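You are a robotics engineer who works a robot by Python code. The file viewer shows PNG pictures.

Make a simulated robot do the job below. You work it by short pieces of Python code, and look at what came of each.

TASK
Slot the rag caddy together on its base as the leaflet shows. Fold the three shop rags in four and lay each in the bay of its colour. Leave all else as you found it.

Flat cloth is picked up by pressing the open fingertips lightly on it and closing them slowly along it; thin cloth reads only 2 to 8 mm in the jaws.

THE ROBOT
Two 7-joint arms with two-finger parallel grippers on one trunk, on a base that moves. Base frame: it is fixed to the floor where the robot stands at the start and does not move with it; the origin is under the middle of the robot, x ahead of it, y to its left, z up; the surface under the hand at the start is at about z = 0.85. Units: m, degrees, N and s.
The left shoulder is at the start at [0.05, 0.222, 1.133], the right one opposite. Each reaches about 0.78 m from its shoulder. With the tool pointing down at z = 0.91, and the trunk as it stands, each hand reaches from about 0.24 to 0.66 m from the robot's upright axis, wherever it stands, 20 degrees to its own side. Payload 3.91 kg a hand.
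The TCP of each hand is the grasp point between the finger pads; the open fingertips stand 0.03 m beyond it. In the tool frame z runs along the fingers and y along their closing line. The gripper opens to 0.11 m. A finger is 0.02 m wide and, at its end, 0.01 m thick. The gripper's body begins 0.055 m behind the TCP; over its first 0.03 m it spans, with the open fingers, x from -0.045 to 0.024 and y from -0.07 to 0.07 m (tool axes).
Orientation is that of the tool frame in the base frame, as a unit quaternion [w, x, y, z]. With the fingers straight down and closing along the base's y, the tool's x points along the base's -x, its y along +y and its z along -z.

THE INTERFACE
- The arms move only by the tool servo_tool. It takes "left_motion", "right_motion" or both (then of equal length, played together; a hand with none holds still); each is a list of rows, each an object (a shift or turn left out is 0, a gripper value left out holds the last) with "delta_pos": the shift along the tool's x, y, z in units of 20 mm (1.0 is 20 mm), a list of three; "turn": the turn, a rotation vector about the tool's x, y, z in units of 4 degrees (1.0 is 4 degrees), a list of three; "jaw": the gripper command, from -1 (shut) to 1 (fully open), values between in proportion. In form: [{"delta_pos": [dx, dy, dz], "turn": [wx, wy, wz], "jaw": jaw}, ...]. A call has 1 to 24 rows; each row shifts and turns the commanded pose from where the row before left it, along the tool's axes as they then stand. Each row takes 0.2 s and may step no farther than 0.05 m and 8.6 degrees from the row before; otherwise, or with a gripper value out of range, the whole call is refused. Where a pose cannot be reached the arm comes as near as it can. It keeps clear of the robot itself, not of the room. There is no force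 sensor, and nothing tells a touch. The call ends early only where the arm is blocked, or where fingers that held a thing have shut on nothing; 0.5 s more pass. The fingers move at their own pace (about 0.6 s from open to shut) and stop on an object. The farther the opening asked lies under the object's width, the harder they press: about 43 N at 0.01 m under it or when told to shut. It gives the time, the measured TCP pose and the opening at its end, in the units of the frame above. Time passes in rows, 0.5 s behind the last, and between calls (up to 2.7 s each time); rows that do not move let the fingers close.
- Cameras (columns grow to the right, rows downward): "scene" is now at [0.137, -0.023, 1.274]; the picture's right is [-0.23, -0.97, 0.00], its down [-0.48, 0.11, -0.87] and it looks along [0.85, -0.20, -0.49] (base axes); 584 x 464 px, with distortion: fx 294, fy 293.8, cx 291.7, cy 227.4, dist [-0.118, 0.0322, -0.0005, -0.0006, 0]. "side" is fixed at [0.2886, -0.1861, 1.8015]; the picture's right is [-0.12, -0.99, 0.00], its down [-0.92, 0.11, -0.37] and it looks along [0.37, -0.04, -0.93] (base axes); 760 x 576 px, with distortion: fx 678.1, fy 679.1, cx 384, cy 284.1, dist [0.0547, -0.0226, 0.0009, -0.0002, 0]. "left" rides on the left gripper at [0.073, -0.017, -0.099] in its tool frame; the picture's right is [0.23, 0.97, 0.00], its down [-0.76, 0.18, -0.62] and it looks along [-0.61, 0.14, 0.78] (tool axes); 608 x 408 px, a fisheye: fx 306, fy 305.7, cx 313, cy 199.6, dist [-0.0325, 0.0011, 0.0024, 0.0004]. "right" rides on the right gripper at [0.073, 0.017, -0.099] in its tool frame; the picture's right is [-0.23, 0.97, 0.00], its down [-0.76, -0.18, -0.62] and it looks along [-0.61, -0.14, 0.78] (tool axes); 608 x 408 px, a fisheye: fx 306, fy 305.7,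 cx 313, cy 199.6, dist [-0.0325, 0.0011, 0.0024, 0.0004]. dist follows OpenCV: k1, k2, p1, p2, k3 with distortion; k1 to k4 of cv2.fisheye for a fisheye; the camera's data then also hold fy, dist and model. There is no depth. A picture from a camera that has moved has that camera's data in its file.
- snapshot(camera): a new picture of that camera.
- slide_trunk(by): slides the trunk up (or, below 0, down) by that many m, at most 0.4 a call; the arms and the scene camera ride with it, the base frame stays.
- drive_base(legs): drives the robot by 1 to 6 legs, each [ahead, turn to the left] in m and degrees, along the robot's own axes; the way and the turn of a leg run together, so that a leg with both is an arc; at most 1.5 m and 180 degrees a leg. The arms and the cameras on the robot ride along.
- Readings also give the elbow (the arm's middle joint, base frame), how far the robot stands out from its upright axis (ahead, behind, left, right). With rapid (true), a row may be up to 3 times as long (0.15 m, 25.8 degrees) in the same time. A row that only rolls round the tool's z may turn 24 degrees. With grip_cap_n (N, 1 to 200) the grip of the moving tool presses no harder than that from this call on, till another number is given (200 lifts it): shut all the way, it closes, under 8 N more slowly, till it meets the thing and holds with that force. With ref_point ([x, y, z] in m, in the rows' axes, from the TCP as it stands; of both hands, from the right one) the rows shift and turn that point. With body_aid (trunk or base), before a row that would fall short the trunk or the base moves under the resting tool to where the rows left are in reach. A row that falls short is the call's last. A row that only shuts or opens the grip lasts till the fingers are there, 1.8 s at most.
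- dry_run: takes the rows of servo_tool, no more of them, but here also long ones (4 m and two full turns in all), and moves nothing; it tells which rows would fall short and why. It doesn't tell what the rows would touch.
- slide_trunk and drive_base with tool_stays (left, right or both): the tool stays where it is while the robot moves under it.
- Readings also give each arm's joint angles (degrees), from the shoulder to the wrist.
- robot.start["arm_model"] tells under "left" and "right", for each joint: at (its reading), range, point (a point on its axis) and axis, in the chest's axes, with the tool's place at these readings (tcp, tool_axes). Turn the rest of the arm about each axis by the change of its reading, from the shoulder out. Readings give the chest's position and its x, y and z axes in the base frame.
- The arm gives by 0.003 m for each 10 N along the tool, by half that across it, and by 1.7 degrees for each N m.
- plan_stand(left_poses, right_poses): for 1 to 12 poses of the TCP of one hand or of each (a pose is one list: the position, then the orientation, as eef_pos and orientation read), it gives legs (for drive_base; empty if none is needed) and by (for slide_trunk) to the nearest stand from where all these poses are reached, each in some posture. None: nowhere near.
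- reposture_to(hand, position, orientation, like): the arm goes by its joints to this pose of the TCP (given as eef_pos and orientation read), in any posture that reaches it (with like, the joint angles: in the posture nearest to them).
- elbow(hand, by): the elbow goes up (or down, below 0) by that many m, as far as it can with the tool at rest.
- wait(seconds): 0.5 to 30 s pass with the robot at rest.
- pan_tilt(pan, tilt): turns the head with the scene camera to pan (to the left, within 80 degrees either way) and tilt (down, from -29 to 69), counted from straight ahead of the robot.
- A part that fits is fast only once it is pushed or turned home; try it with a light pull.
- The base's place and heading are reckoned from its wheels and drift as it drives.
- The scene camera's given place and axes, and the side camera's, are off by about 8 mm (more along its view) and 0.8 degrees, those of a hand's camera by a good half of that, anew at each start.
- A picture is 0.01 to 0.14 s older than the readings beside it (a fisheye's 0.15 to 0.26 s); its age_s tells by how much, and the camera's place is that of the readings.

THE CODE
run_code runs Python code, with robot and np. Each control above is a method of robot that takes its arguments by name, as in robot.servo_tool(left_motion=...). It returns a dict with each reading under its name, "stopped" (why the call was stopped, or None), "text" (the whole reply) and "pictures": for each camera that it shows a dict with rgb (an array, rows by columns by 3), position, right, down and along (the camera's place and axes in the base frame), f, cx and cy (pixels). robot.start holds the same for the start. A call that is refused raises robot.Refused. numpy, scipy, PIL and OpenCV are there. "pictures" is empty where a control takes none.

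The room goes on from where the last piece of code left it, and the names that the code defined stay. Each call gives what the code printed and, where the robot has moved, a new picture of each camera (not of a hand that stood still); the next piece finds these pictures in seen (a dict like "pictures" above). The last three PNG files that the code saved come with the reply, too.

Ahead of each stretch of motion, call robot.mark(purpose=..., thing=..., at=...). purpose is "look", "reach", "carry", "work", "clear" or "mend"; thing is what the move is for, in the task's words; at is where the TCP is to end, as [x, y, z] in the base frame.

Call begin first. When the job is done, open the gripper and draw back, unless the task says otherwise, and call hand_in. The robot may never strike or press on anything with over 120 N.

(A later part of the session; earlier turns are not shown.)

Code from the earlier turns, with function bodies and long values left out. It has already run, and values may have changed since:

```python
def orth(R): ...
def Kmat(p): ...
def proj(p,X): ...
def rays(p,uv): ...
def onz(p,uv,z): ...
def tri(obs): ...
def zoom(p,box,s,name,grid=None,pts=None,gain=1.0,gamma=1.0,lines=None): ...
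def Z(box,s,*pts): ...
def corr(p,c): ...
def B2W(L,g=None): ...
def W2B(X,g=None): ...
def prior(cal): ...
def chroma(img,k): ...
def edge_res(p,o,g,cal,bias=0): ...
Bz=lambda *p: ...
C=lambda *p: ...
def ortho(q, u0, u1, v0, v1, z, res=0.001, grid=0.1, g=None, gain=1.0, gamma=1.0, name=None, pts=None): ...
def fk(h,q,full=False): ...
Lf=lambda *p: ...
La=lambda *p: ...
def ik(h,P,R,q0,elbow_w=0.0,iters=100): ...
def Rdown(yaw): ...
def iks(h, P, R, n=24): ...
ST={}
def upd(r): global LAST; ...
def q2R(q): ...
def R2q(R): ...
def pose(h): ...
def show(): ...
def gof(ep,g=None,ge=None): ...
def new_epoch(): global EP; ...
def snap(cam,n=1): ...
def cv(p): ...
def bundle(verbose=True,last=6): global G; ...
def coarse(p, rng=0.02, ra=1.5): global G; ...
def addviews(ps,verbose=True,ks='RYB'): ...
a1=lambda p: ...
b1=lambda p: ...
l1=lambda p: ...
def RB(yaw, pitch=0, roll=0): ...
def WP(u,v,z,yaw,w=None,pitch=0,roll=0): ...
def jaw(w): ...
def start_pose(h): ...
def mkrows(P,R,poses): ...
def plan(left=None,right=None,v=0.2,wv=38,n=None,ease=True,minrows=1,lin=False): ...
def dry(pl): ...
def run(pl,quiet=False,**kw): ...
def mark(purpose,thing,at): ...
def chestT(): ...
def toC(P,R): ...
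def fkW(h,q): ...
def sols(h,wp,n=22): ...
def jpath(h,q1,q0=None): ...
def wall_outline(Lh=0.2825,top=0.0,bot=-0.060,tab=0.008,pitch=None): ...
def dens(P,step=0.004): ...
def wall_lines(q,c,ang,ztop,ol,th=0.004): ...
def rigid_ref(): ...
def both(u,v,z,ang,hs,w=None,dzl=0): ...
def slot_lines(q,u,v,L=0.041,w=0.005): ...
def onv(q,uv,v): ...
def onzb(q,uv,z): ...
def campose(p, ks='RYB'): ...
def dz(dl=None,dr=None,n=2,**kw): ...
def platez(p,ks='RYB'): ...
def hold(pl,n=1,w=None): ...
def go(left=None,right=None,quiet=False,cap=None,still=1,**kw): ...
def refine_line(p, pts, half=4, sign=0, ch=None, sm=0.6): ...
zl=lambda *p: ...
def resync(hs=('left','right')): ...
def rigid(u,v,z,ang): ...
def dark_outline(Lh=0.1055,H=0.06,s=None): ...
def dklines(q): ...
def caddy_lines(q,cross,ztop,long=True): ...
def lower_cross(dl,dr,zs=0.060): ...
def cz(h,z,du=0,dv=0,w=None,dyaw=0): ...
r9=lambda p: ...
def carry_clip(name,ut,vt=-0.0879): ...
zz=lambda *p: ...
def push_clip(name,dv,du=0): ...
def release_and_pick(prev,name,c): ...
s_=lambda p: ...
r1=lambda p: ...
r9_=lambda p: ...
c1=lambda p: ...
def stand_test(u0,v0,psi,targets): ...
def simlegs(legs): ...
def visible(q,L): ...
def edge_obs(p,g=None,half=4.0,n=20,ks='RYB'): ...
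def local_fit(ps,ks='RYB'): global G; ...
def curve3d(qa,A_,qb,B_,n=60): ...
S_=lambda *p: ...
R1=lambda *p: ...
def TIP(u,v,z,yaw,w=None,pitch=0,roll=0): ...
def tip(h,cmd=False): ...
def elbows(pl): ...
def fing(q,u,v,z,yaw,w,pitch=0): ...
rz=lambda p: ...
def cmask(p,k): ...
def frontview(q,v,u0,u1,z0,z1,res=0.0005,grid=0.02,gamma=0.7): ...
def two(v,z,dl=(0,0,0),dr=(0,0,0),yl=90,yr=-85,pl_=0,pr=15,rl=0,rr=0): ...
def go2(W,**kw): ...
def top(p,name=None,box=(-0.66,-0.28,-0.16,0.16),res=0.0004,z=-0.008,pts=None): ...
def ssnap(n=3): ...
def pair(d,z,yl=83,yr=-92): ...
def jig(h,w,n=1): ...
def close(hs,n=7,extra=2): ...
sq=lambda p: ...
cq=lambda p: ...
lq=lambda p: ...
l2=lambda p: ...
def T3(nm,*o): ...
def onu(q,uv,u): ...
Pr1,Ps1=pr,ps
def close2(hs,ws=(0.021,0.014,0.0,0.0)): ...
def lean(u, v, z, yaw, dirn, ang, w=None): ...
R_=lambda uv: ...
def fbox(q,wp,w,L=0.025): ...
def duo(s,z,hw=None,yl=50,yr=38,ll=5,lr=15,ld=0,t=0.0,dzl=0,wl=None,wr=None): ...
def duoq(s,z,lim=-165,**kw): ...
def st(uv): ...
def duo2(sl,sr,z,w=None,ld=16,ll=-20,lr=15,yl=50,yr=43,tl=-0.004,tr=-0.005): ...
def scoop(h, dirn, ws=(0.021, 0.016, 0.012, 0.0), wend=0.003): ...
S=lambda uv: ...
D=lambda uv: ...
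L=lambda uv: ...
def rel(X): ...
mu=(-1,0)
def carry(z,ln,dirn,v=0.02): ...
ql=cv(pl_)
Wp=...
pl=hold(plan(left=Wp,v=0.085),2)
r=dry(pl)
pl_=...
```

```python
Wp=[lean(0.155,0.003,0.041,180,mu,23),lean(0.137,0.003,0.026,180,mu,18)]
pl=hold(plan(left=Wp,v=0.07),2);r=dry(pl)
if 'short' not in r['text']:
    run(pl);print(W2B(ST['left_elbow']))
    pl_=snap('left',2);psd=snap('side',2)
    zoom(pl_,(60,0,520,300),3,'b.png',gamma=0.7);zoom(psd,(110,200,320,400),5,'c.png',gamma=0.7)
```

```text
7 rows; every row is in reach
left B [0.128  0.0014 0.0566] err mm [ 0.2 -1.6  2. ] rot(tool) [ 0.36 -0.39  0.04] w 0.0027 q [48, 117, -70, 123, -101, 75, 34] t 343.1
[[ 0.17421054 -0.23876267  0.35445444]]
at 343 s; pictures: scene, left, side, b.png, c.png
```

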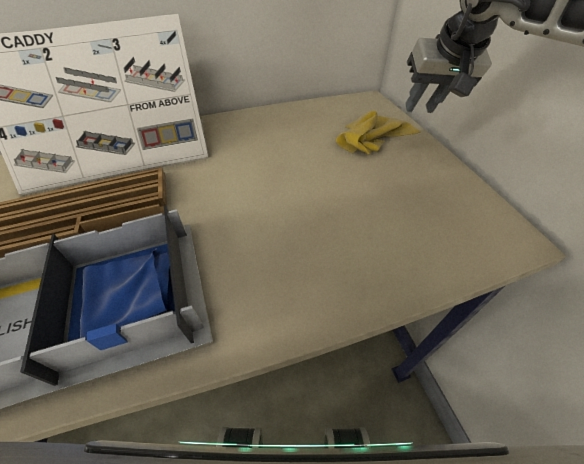

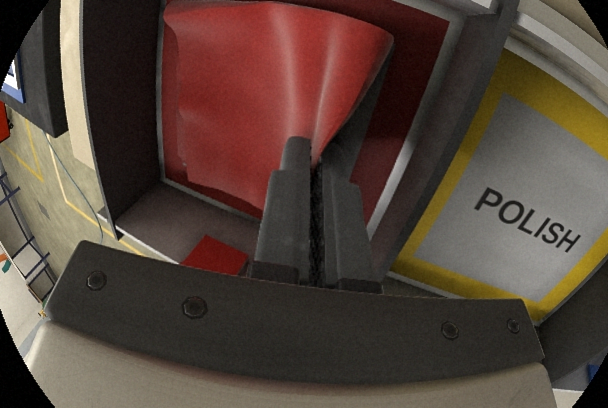

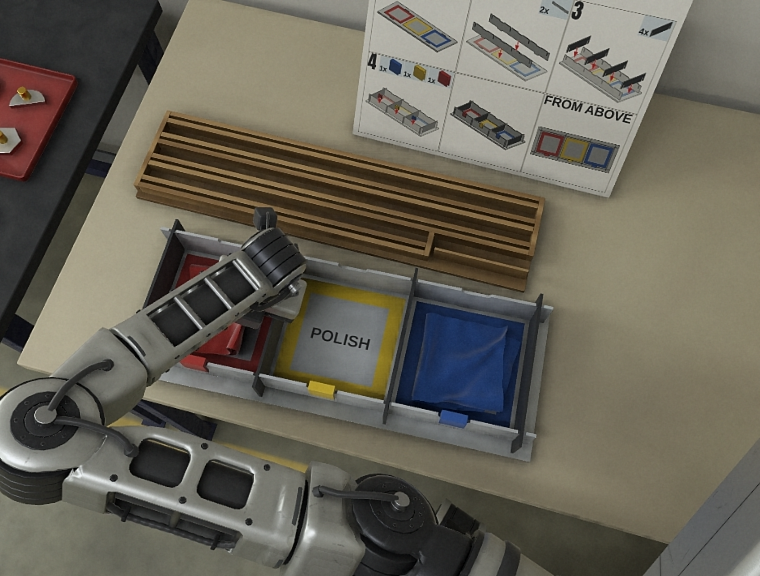

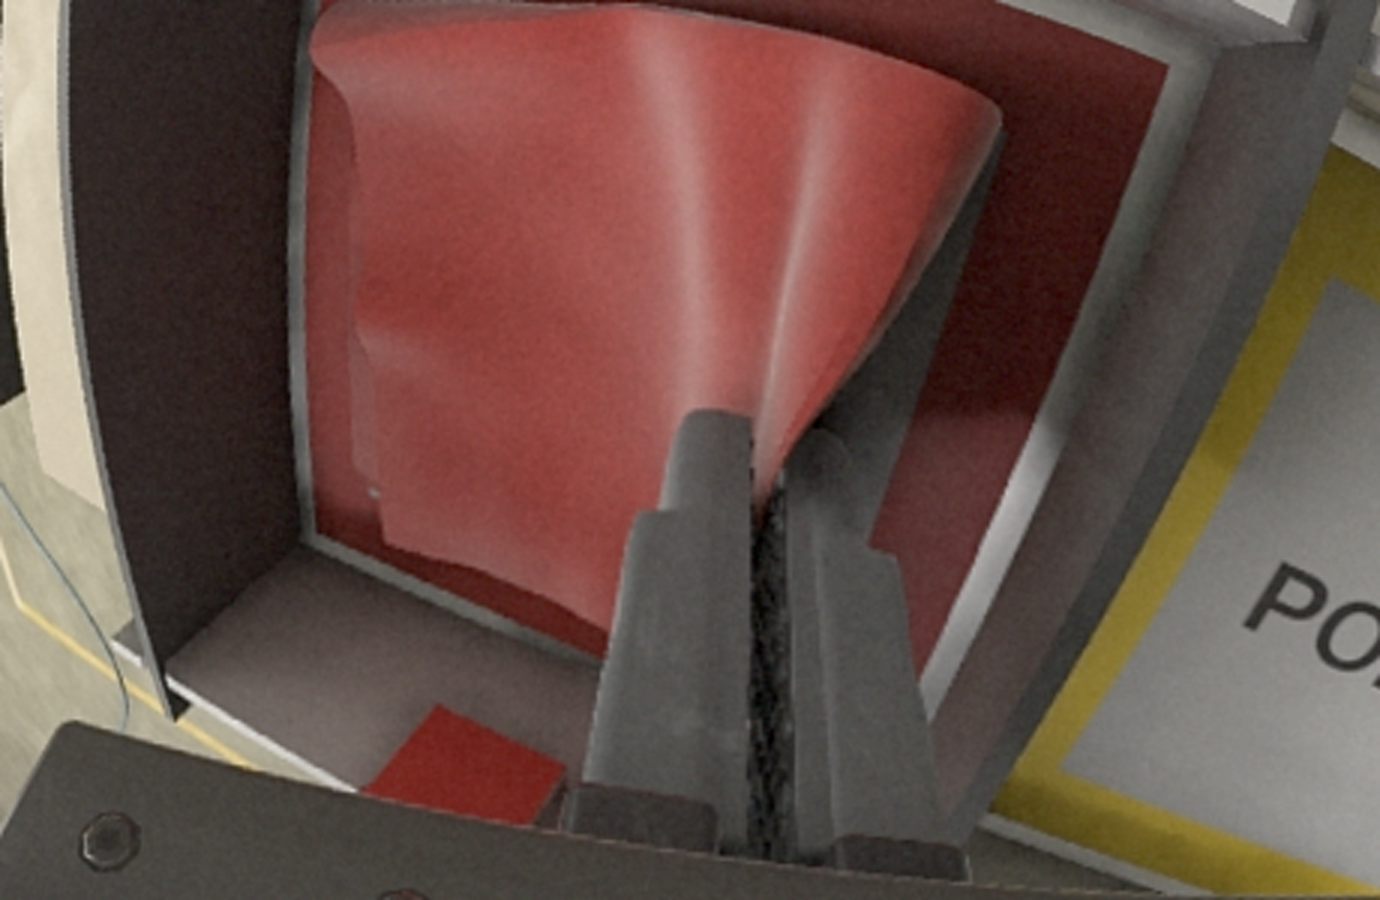

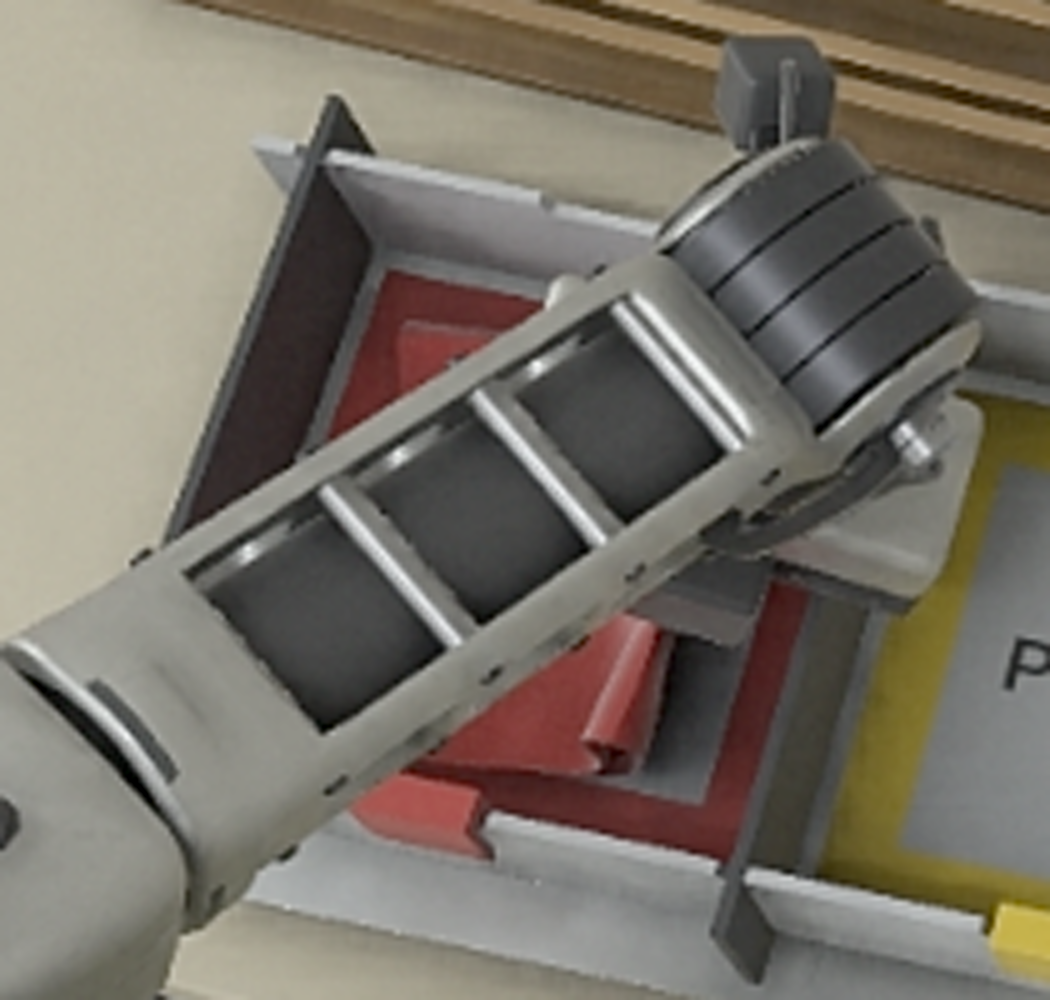

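```python
mark('clear','red rag',[0.08,0.0,0.19])
ws=0.014
pl={'left':[lean(0.135,0.003,0.025,180,mu,16,ws),lean(0.129,0.003,0.026,180,mu,11,ws),lean(0.123,0.003,0.029,180,mu,6,ws),lean(0.120,0.003,0.036,180,mu,3,ws),lean(0.119,0.003,0.048,180,mu,2,ws),lean(0.119,0.002,0.066,180,mu,1,ws),lean(0.119,0.0,0.09,180,mu,0.5,ws),lean(0.11,-0.01,0.12,176,mu,0.5,0.02),lean(0.09,-0.02,0.145,170,(1,0),5,0.025),lean(0.07,-0.025,0.155,165,(1,0),10,0.025)]}
pl=hold(pl,2);r=dry(pl)
if 'short' not in r['text']:
    run(pl);print(W2B(ST['left_elbow']))
    pl_=snap('left',3);psd=snap('side',3)
    top(pl_,'a.png',box=(0.07,0.28,-0.105,0.105),res=0.00025,z=0.008)
    zoom(psd,(110,200,320,400),5,'c.png',gamma=0.7)
```

```text
12 rows; every row is in reach
left B [ 0.0752 -0.0268  0.1867] err mm [-0.  -1.8  2.1] rot(tool) [ 0.08 -0.15  0.07] w 0.0249 q [63, 128, -57, 119, -61, 89, 1] t 345.6
[[ 0.16906625 -0.30891633  0.35745444]]
at 346 s; pictures: scene, left, side, a.png, c.png
```

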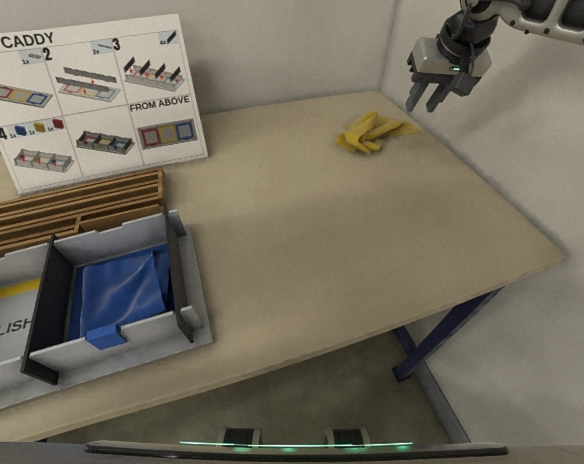

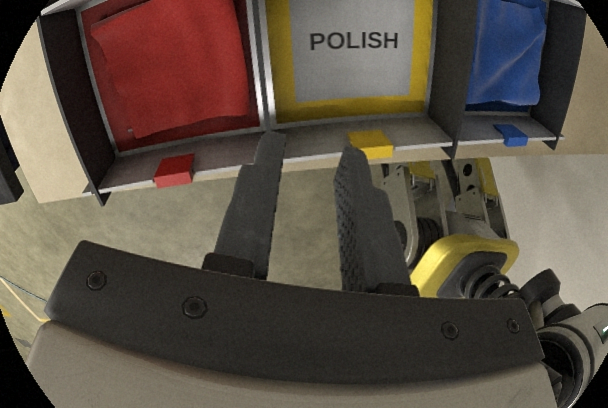

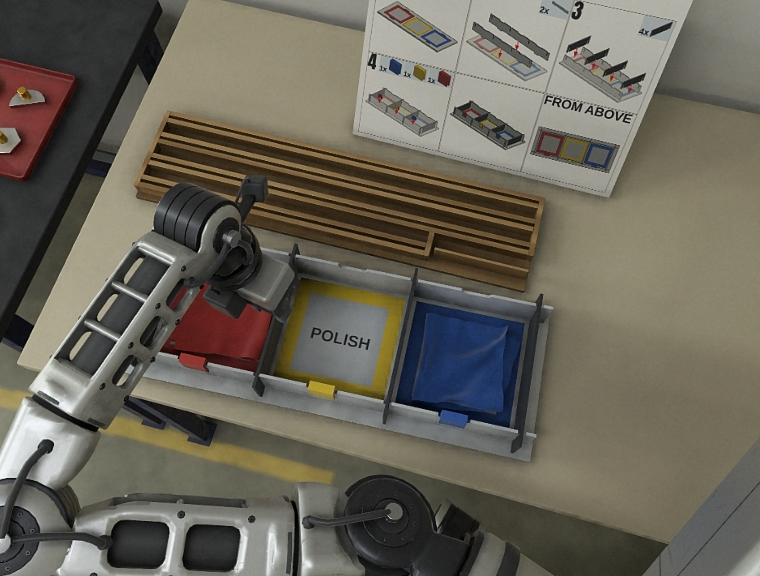

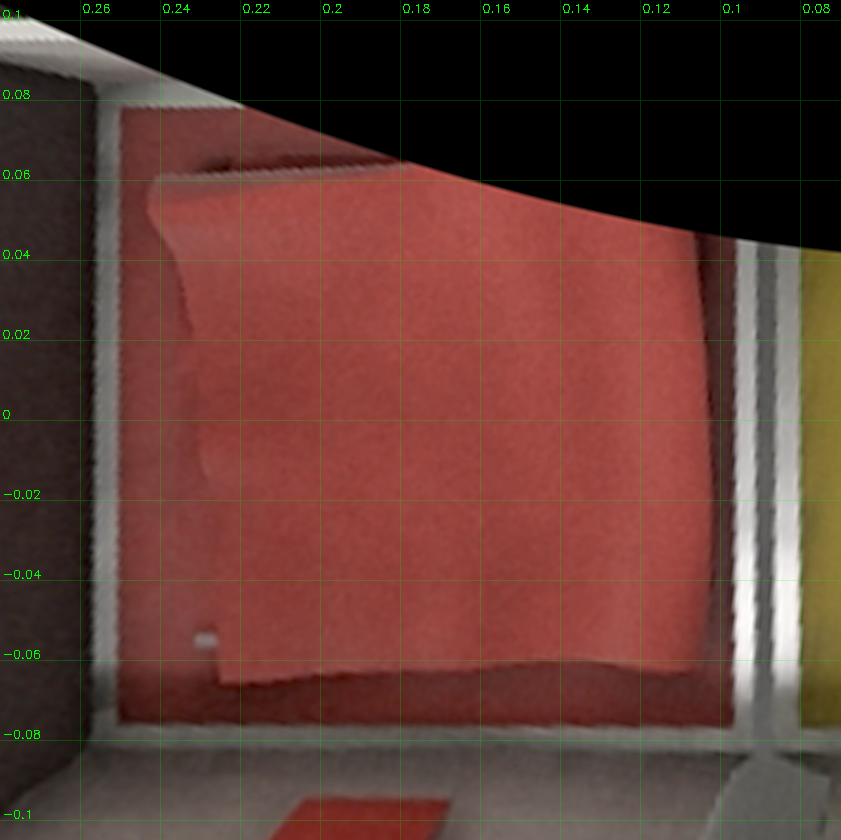

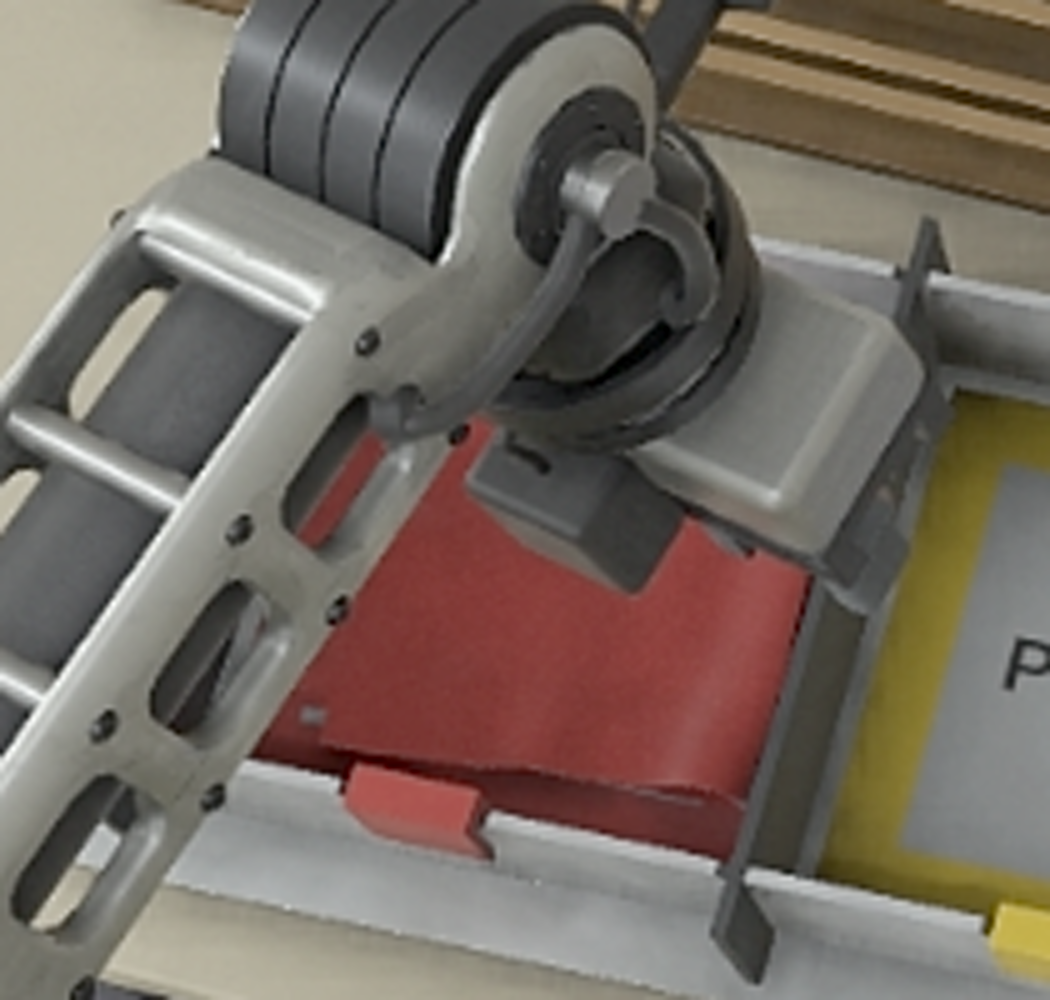

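```python
pr=snap('right',6); ps=ssnap(8)
zoom(pr,(225,40,445,190),6,'a.png',gamma=0.9)
zoom(ps,(328,102,428,162),12,'b.png',gamma=0.9)
top(pr,'c.png',box=(-0.94,-0.60,0.14,0.48),res=0.0004,z=0.0);
print(W2B(pr['position']))
```

```text
[[-0.69550069  0.02043192  0.21845444]]
at 346 s; pictures: a.png, b.png, c.png
```

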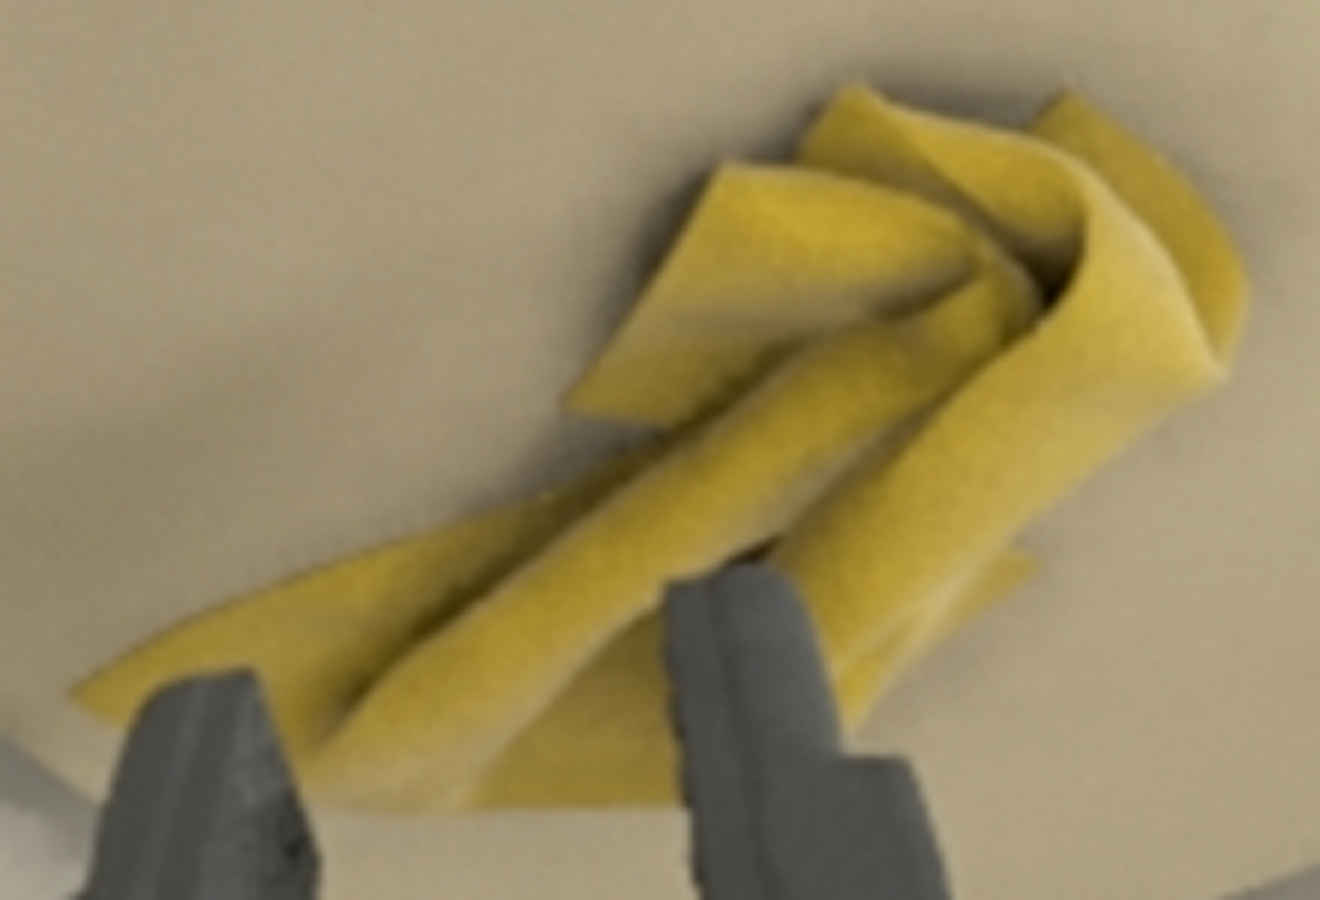

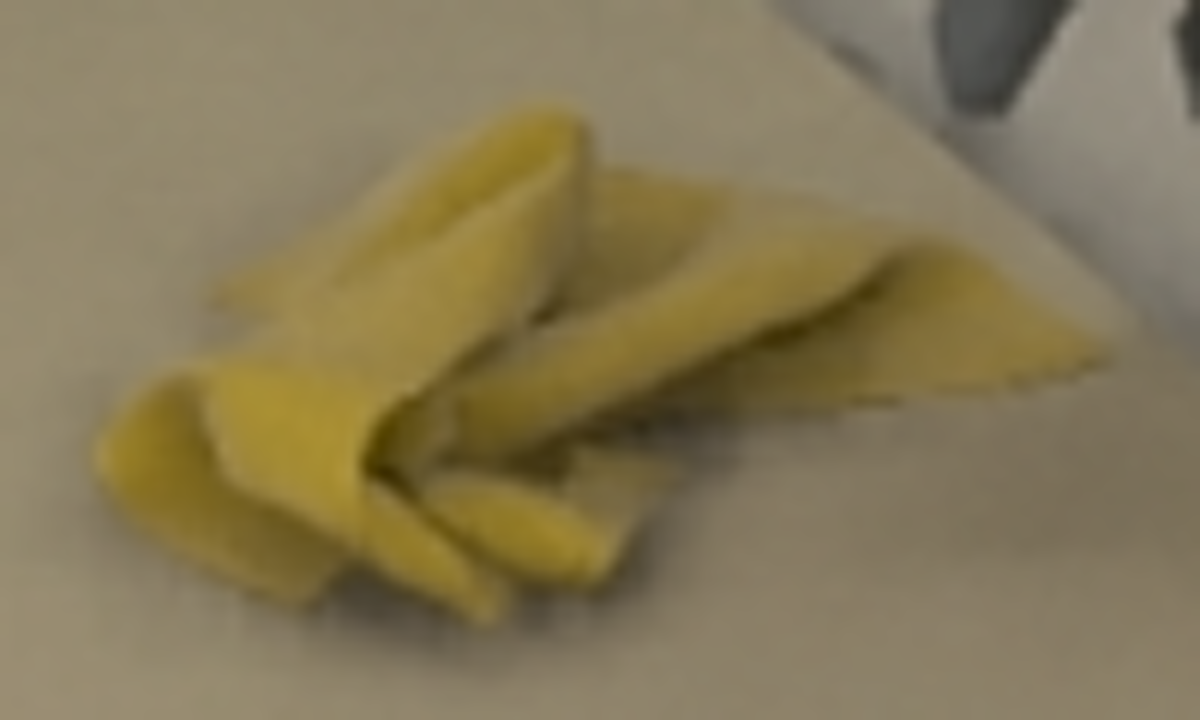

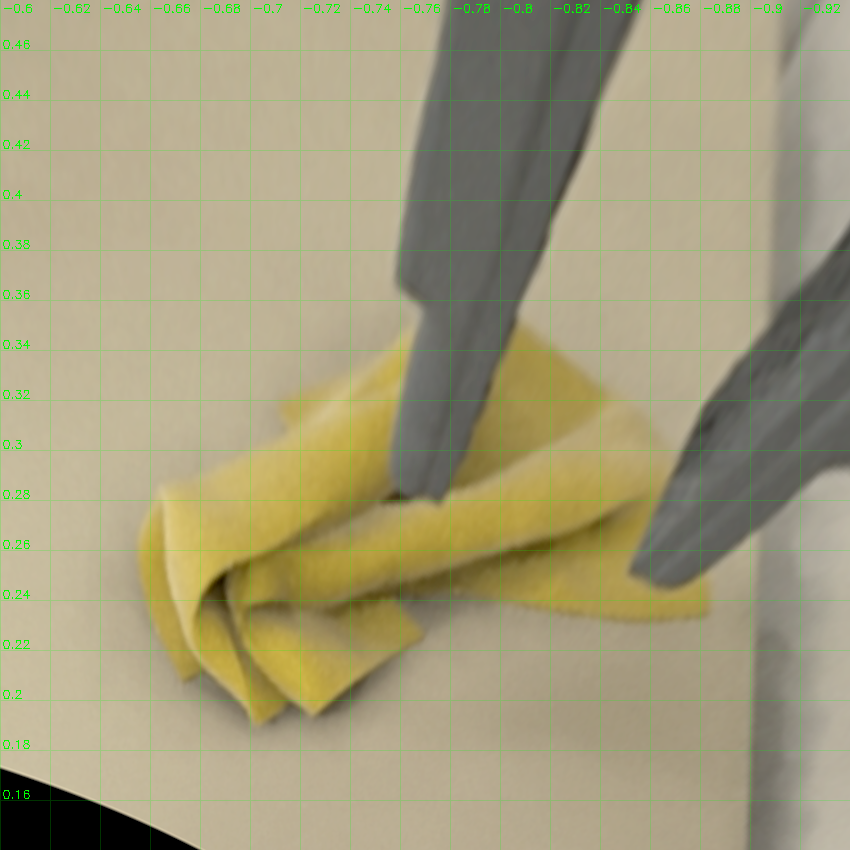

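```python
qs,qr=cv(ps),cv(pr)
S=lambda uv:(qs,(328,102),12,uv); R_=lambda uv:(qr,(225,40),6,uv)
T3('P1',S((1115,355)),R_((68,695)));T3('P2',S((208,298)),R_((1038,570)))
T3('Q',S((685,462)),R_((563,405)));T3('k1',S((598,582)),R_((725,163)));T3('k2',S((487,628)),R_((855,86)));T3('R',S((305,607)),R_((1067,90)));T3('apex',S((200,372)),R_((1225,378)))
T3('edge end',S((575,445)),R_((672,428)))
print(cv(Pr1)['position'],W2B(qs['position']))
zoom(Pr1,(280,220,380,290),10,'a.png',gamma=0.9);
```

```text
P1 [-0.8867  0.2378 -0.0037] [[-0.1, -0.1], [-0.3, -0.1]]
P2 [-0.7128  0.3284 -0.0075] [[-0.1, -0.3], [-0.3, -0.6]]
Q [-0.7703  0.2289 -0.0031] [[0.1, 0.1], [0.2, 0.2]]
k1 [-0.7244  0.1919  0.002 ] [[-0.1, -0.2], [-0.4, -0.3]]
k2 [-0.7021  0.1938 -0.0048] [[-0.1, -0.2], [-0.4, -0.4]]
R [-0.6724  0.2116 -0.0051] [[-0.0, -0.0], [-0.1, -0.1]]
apex [-0.6676  0.2543  0.0241] [[-0.1, -0.4], [-0.5, -0.9]]
edge end [-0.7595  0.2518 -0.0101] [[0.0, 0.0], [0.0, 0.0]]
[ 0.30346537 -0.77248694  1.11225541] [[-0.34055514 -0.27917836  0.38079931]]
at 346 s; pictures: a.png
```

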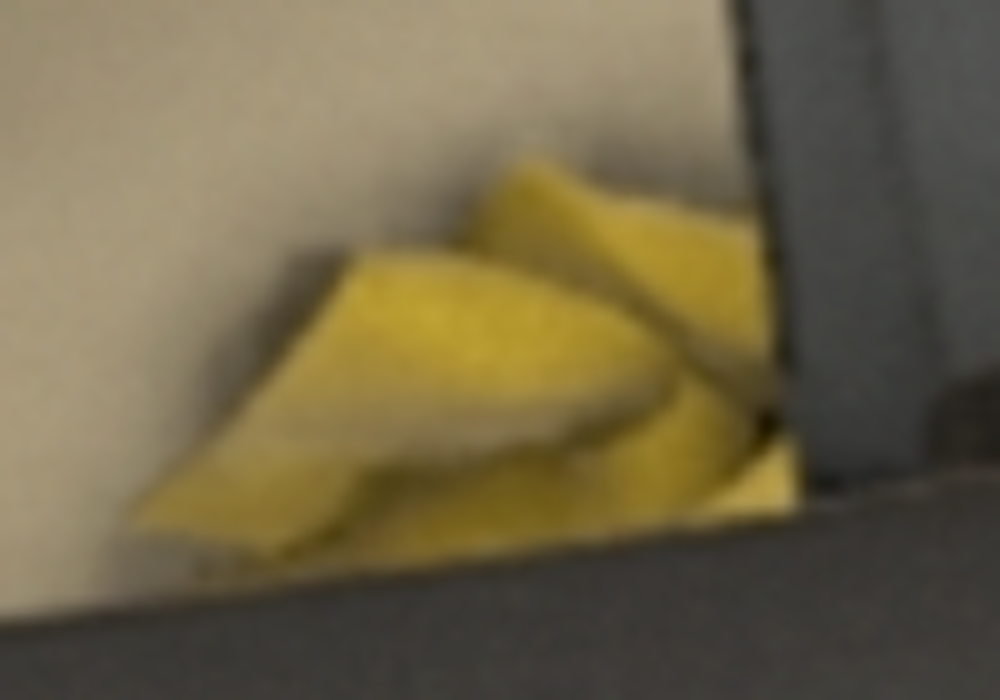

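```python
print(tip('left'),tip('right'))
pr=snap('right',4); ps=snap('scene',4)
from PIL import Image
Image.fromarray(np.clip(pr['rgb'],0,255).astype(np.uint8)).resize((1216,816),Image.LANCZOS).save('a.png')
Image.fromarray(np.clip(ps['rgb'],0,255).astype(np.uint8)).resize((1168,928),Image.LANCZOS).save('b.png')
```

```text
[ 0.07002955 -0.02687818  0.15709962] [-0.74517463  0.12954907  0.1297703 ]
at 346 s; pictures: a.png, b.png
```

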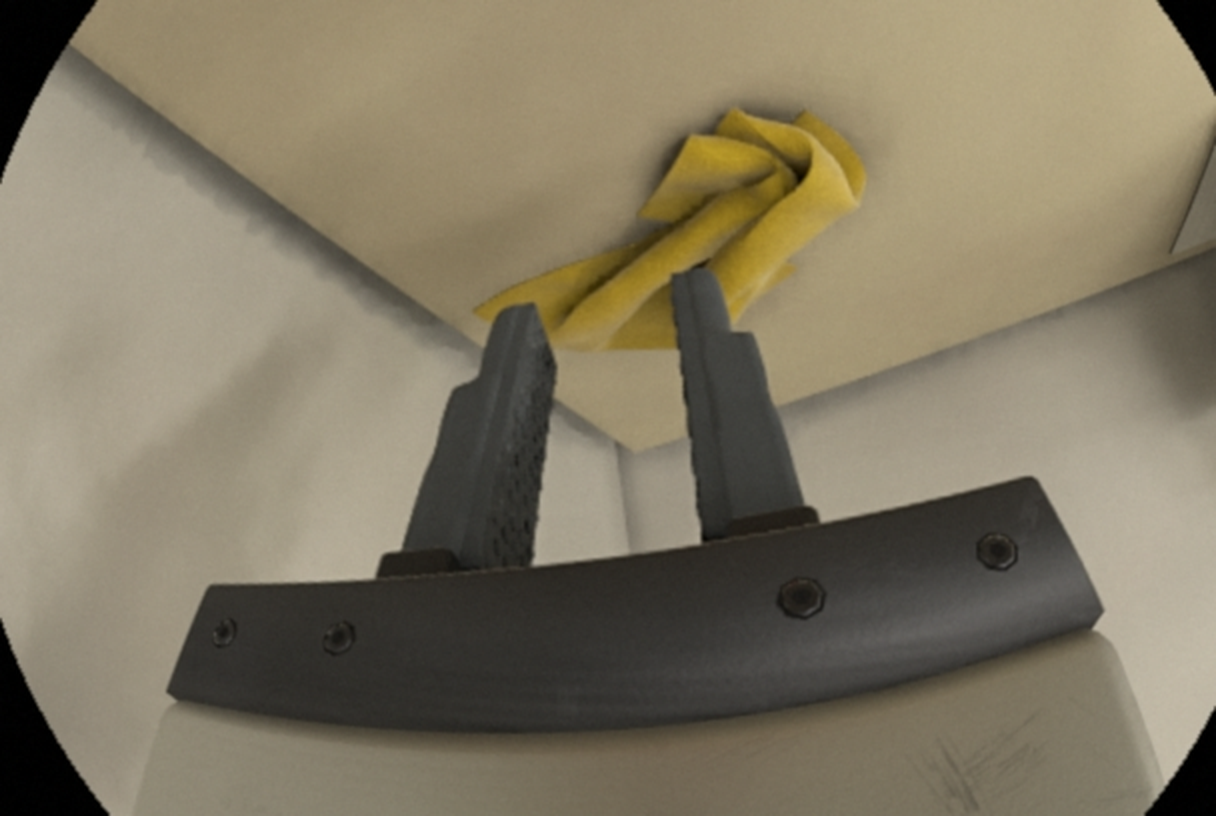

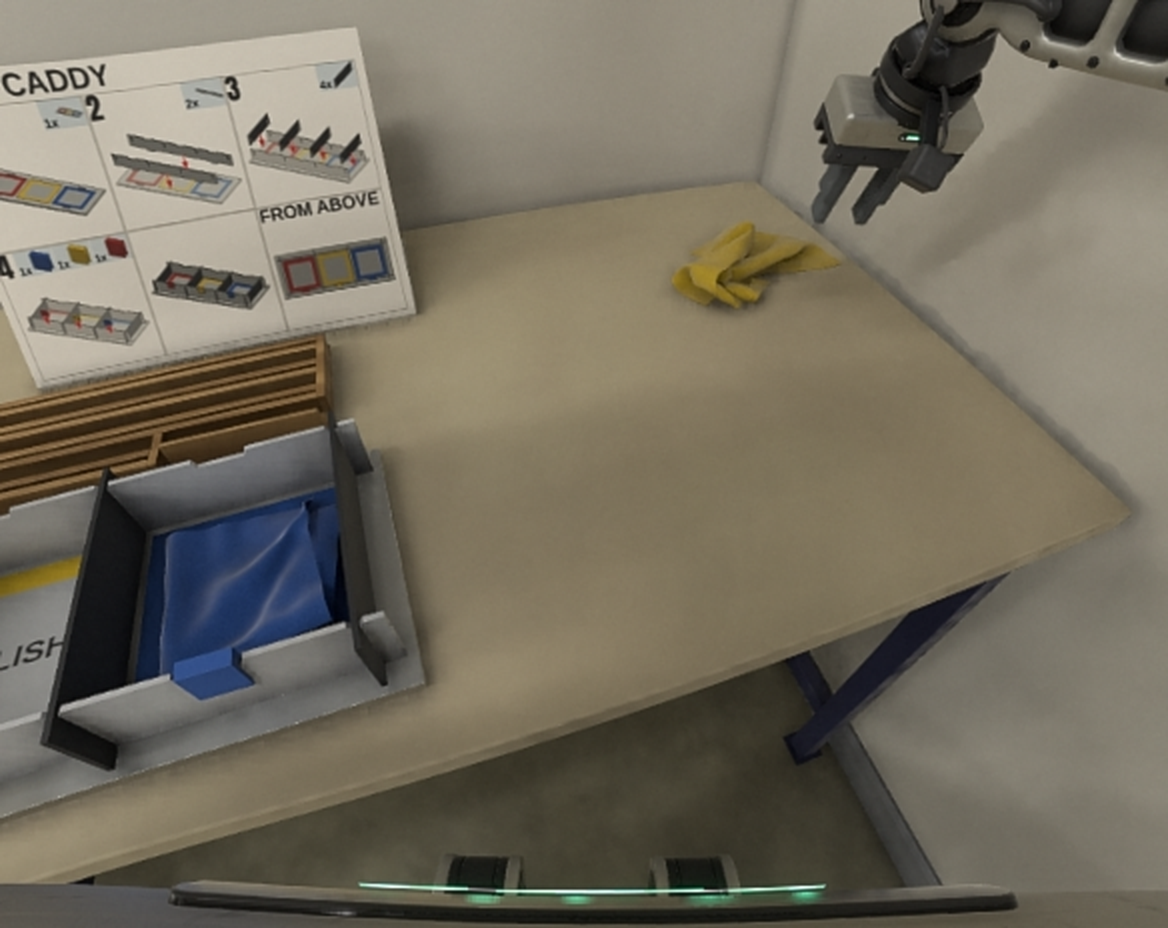

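```python
pr=snap('right',8); ps=snap('scene',8)
zoom(pr,(225,40,445,200),6,'a.png',gamma=0.8)
zoom(ps,(325,100,430,165),12,'b.png',gamma=0.8)
top(pr,'c.png',box=(-0.92,-0.6,0.14,0.42),res=0.0003,z=-0.004)
print(ST.keys() if isinstance(ST,dict) else ST)
```

```text
dict_keys(['stopped', 't', 'left_eef_pos', 'left_orientation', 'left_gripper_width', 'left_joint angles', 'left_elbow', 'right_eef_pos', 'right_orientation', 'right_gripper_width', 'right_joint angles', 'right_elbow', 'trunk travel left (down, up)', 'robot x, y, heading', 'stands out', 'chest position', 'chest axes', 'head pan, tilt', "left joints allow a turn about the tool's z of", "right joints allow a turn about the tool's z of"])
at 346 s; pictures: a.png, b.png, c.png
```

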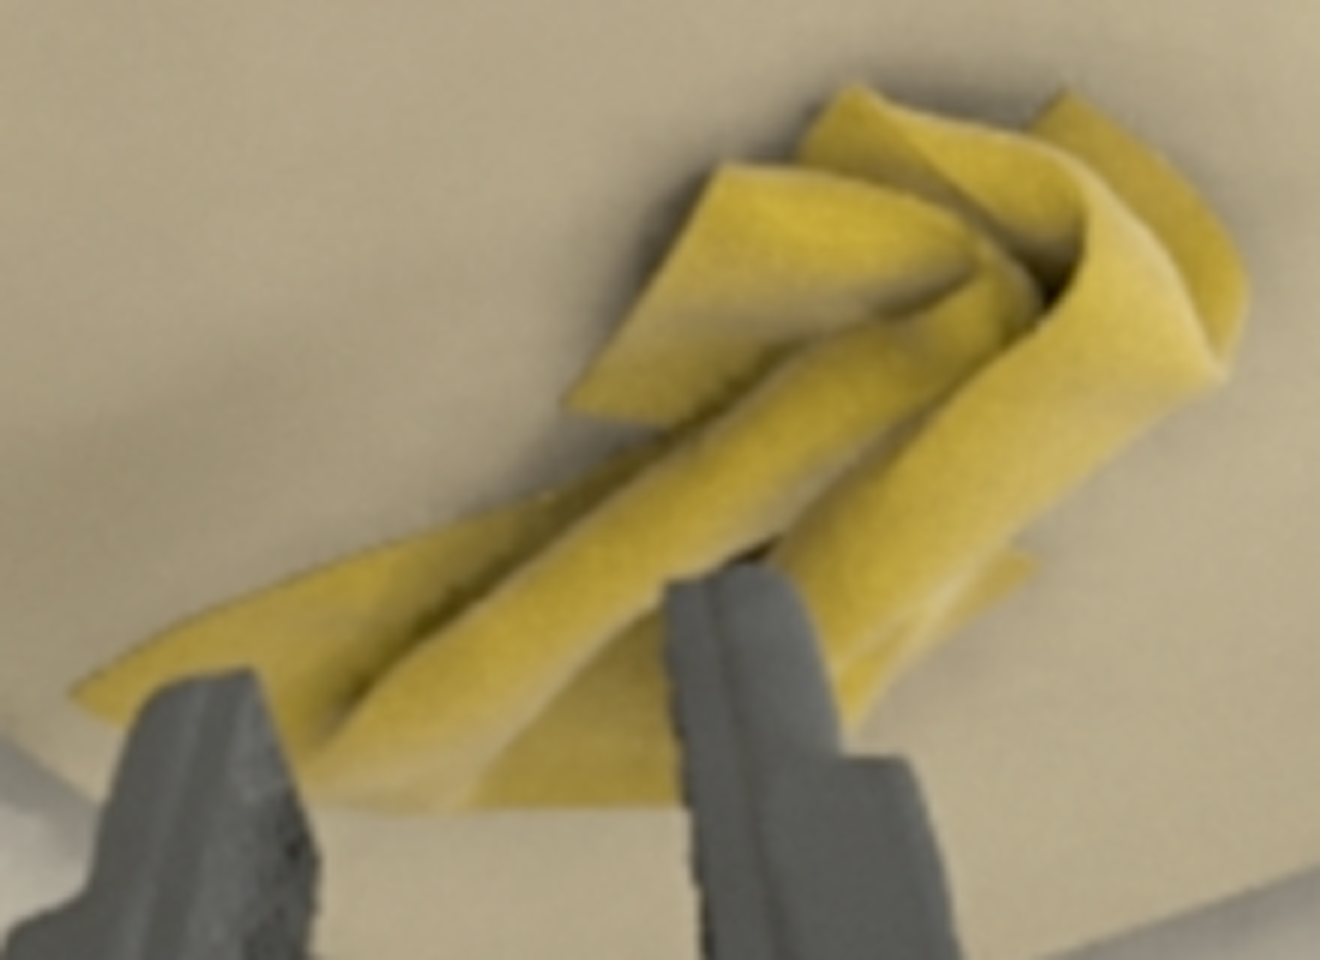

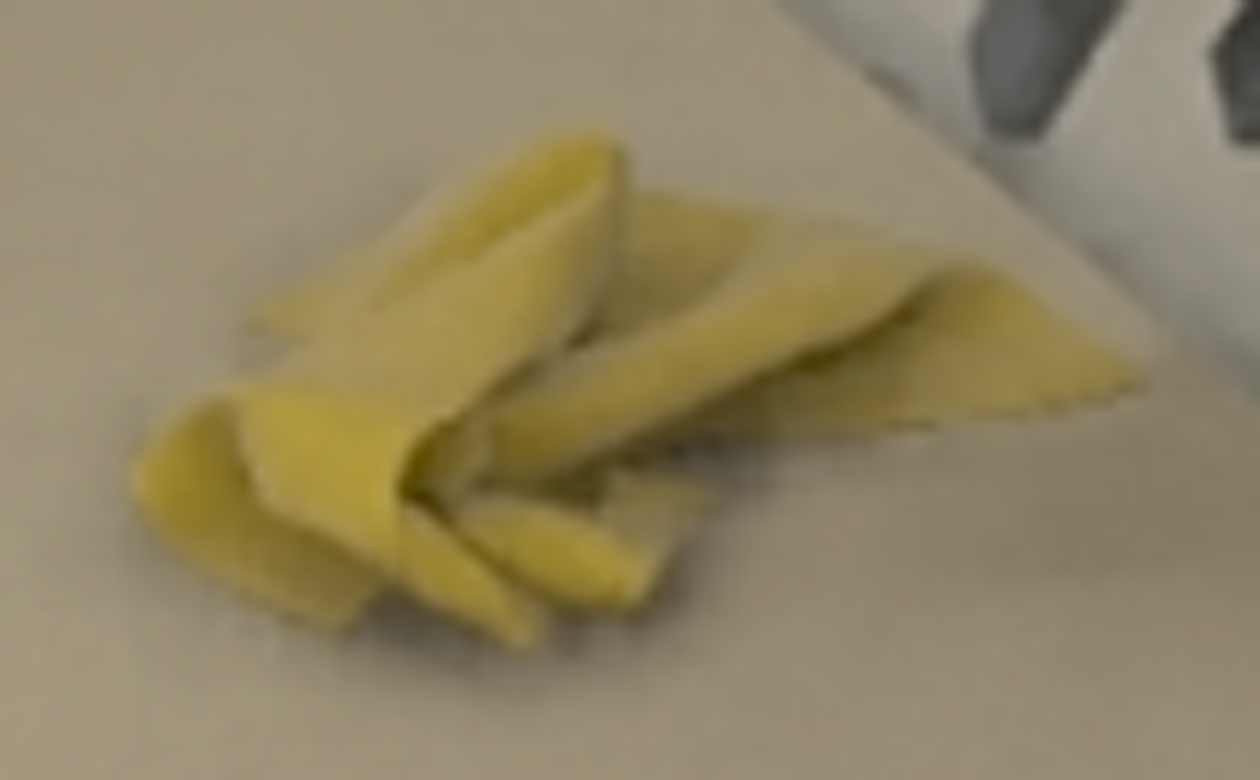

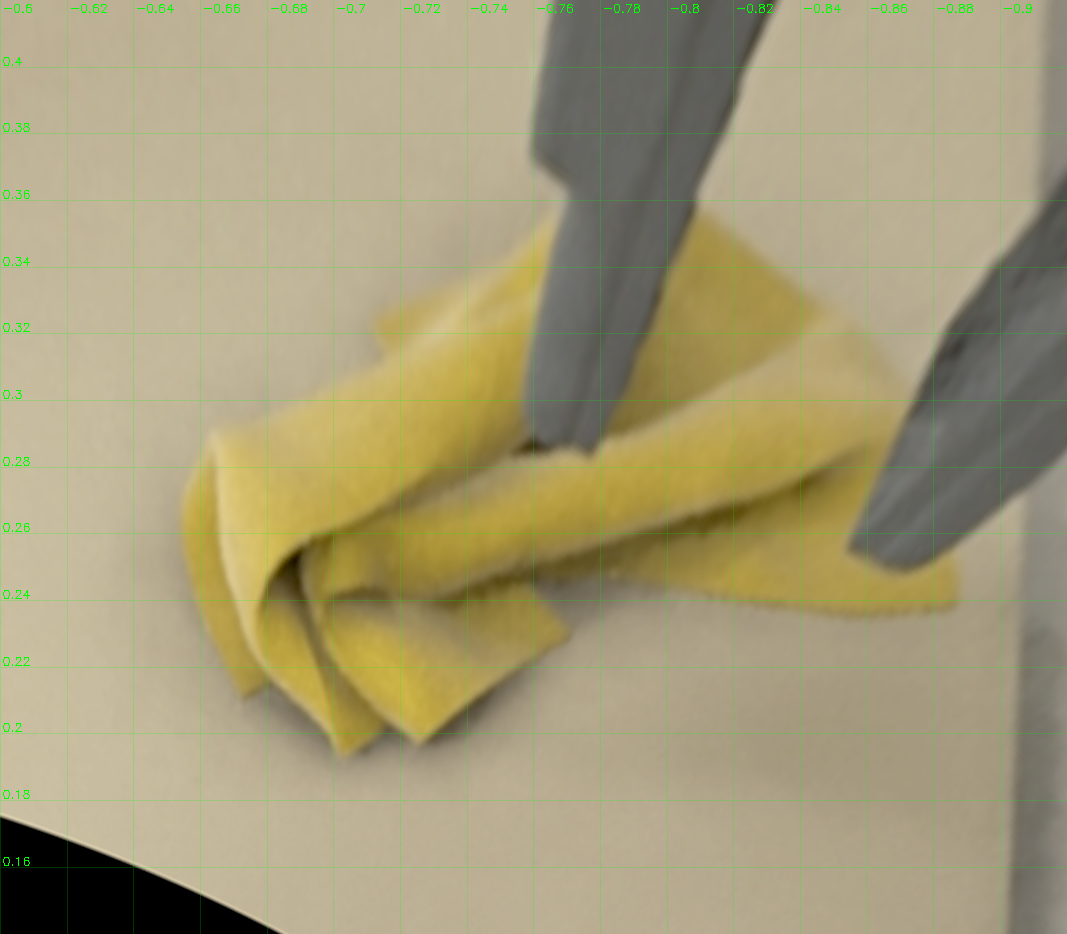

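```python
yq=-10; pq=-32
cd=np.array([np.cos(np.radians(yq)),-np.sin(np.radians(yq))])
Q=np.array([-0.770,0.229])
c=Q+cd*(0.014-0.003)
print(c)
Rw=[TIP(-0.755,0.185,0.075,-13,0.028,-29),TIP(c[0],c[1]-0.012,0.030,yq,0.028,pq)]
print('sol',sols('right',TIP(c[0],c[1],-0.006,yq,0.028,pq)))
Lw=[lean(0.02,0.0,0.19,158,(1,0),22,0.028),lean(-0.10,0.03,0.19,135,(1,0),24,0.028),lean(-0.22,0.04,0.185,100,(1,0),16,0.028),lean(-0.30,0.04,0.17,75,(1,0),8,0.028)]
pl=plan(left=Lw,right=Rw,v=0.2)
r=dry(pl)
print(type(r), r if not isinstance(r,dict) else r['text'])
print(elbows(pl))
print({k:ST[k] for k in ['left_joint angles','right_joint angles']})
```

```text
[-0.75916711  0.23091013]
sol [(np.float64(-30.0), array([ 67.95177548,  -6.40851216,  29.57796097,  30.78823242,
       161.65704309,  64.64201518, 158.24314638]))]
Traceback (most recent call last):
  File "code157", line 9, in <module>
    pl=plan(left=Lw,right=Rw,v=0.2)
  File "code15", line 21, in plan
    K=len(next(iter(H.values())));assert all(len(w)==K for w in H.values())
                                         ~~~^^^^^^^^^^^^^^^^^^^^^^^^^^^^^^^
AssertionError
at 346 s; pictures: none, as the robot has not moved
```

```python
np.set_printoptions(precision=3,suppress=True,linewidth=150)
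for y_,p_ in [(-10,-32),(-15,-32),(-20,-32),(-15,-28),(-10,-28),(-25,-30)]:
    s_=sols('right',TIP(c[0],c[1],-0.006,y_,0.028,p_))
    print(y_,p_,[(a,np.round(b)) for a,b in s_])
print(ST['right_joint angles'],ST['left_joint angles'])
Rw=[TIP(-0.748,0.15,0.112,-17,0.028,-25),TIP(-0.752,0.175,0.088,-15,0.028,-27),TIP(-0.756,0.20,0.058,-14,0.028,-29),TIP(c[0],c[1]-0.012,0.032,-13,0.028,-30)]
pl=plan(left=Lw,right=Rw,v=0.2)
r=dry(pl)
print(r if not isinstance(r,dict) else r['text'])
print(elbows(pl))
```

```text
-10 -32 [(np.float64(-30.0), array([ 68.,  -6.,  30.,  31., 162.,  65., 158.]))]
-15 -32 [(np.float64(-30.0), array([ 67.,  -8.,  29.,  32., 158.,  64., 164.])), (np.float64(60.0), array([  73.,   14.,  -59.,   32., -126.,   58., -170.])), (np.float64(70.0), array([  75.,   15.,  -69.,   32., -118.,   55., -168.])), (np.float64(80.0), array([  78.,   16.,  -80.,   32., -109.,   53., -167.])), (np.float64(90.0), array([  81.,   16.,  -90.,   32., -100.,   50., -166.])), (np.float64(100.0), array([  84.,   16., -100.,   32.,  -91.,   47., -166.])), (np.float64(110.0), array([  87.,   15., -111.,   32.,  -81.,   44., -166.])), (np.float64(120.0), array([  89.,   14., -121.,   32.,  -70.,   42., -167.])), (np.float64(130.0), array([  91.,   12., -131.,   32.,  -59.,   39., -169.])), (np.float64(140.0), array([  93.,   10., -141.,   32.,  -48.,   37., -172.]))]
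-20 -32 [(np.float64(-30.0), array([ 67.,  -9.,  29.,  33., 155.,  64., 171.])), (np.float64(30.0), array([  67.,    7.,  -29.,   33., -155.,   64., -171.])), (np.float64(40.0), array([  69.,    9.,  -39.,   33., -147.,   62., -168.])), (np.float64(50.0), array([  71.,   11.,  -49.,   33., -139.,   61., -165.])), (np.float64(60.0), array([  73.,   13.,  -59.,   33., -130.,   59., -163.])), (np.float64(70.0), array([  75.,   14.,  -69.,   33., -122.,   56., -161.])), (np.float64(80.0), array([  78.,   15.,  -80.,   33., -113.,   54., -159.])), (np.float64(90.0), array([  81.,   15.,  -90.,   33., -104.,   51., -158.])), (np.float64(100.0), array([  84.,   15., -100.,   33.,  -95.,   48., -158.])), (np.float64(110.0), array([  87.,   14., -111.,   33.,  -85.,   45., -158.])), (np.float64(120.0), array([  89.,   13., -121.,   33.,  -75.,   43., -158.])), (np.float64(130.0), array([  92.,   11., -131.,   33.,  -65.,   40., -160.])), (np.float64(140.0), array([  93.,    9., -141.,   33.,  -53.,   38., -162.]))]
-15 -28 [(np.float64(-30.0), array([ 75.,  -4.,  30.,  16., 155.,  61., 169.]))]
-10 -28 [(np.float64(-30.0), array([ 78.,  -1.,  30.,   9., 158.,  59., 164.])), (np.float64(20.0), array([  78.,    2.,  -20.,    9., -155.,   59.,  168.])), (np.float64(30.0), array([  78.,    3.,  -30.,    9., -145.,   58.,  169.])), (np.float64(40.0), array([  79.,    4.,  -40.,    9., -135.,   58.,  170.])), (np.float64(50.0), array([  79.,    4.,  -50.,    9., -126.,   57.,  170.])), (np.float64(60.0), array([  80.,    5.,  -60.,    9., -116.,   57.,  171.])), (np.float64(70.0), array([  81.,    5.,  -70.,    9., -106.,   56.,  171.])), (np.float64(80.0), array([ 81.,   5., -80.,   9., -96.,  55., 171.])), (np.float64(90.0), array([ 82.,   5., -90.,   9., -86.,  54., 171.])), (np.float64(100.0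), array([  83.,    5., -100.,    9.,  -76.,   54.,  171.])), (np.float64(110.0), array([  83.,    5., -110.,    9.,  -66.,   53.,  171.])), (np.float64(120.0), array([  84.,    5., -120.,    9.,  -56.,   52.,  170.])), (np.float64(130.0), array([  85.,    4., -130.,    9.,  -46.,   52.,  170.])), (np.float64(140.0), array([  85.,    4., -140.,    9.,  -35.,   51.,  169.]))]
-25 -30 [(np.float64(30.0), array([  70.,    5.,  -30.,   26., -157.,   64., -166.])), (np.float64(40.0), array([  72.,    6.,  -40.,   26., -149.,   63., -164.])), (np.float64(50.0), array([  73.,    8.,  -50.,   26., -140.,   61., -161.])), (np.float64(60.0), array([  75.,    9.,  -60.,   26., -131.,   60., -160.])), (np.float64(70.0), array([  77.,   10.,  -70.,   26., -122.,   58., -158.])), (np.float64(80.0), array([  79.,   11.,  -80.,   26., -113.,   56., -157.])), (np.float64(90.0), array([  82.,   11.,  -90.,   26., -104.,   54., -156.])), (np.float64(100.0), array([  84.,   11., -100.,   26.,  -94.,   52., -155.])), (np.float64(110.0), array([  86.,   10., -111.,   26.,  -85.,   49., -155.])), (np.float64(120.0), array([  88.,    9., -121.,   26.,  -75.,   47., -156.])), (np.float64(130.0), array([  90.,    8., -131.,   26.,  -64.,   45., -157.])), (np.float64(140.0), array([  91.,    6., -141.,   26.,  -53.,   43., -159.]))]
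[104.1, 37.3, -102.3, 71.6, -89.2, 68.5, -147.3] [63.2, 128.5, -56.9, 118.7, -60.7, 89.3, 0.9]
14 rows; every row is in reach
every row is in reach
right elbow min u -0.766 14 / 14
None
at 346 s; pictures: scene, side
```

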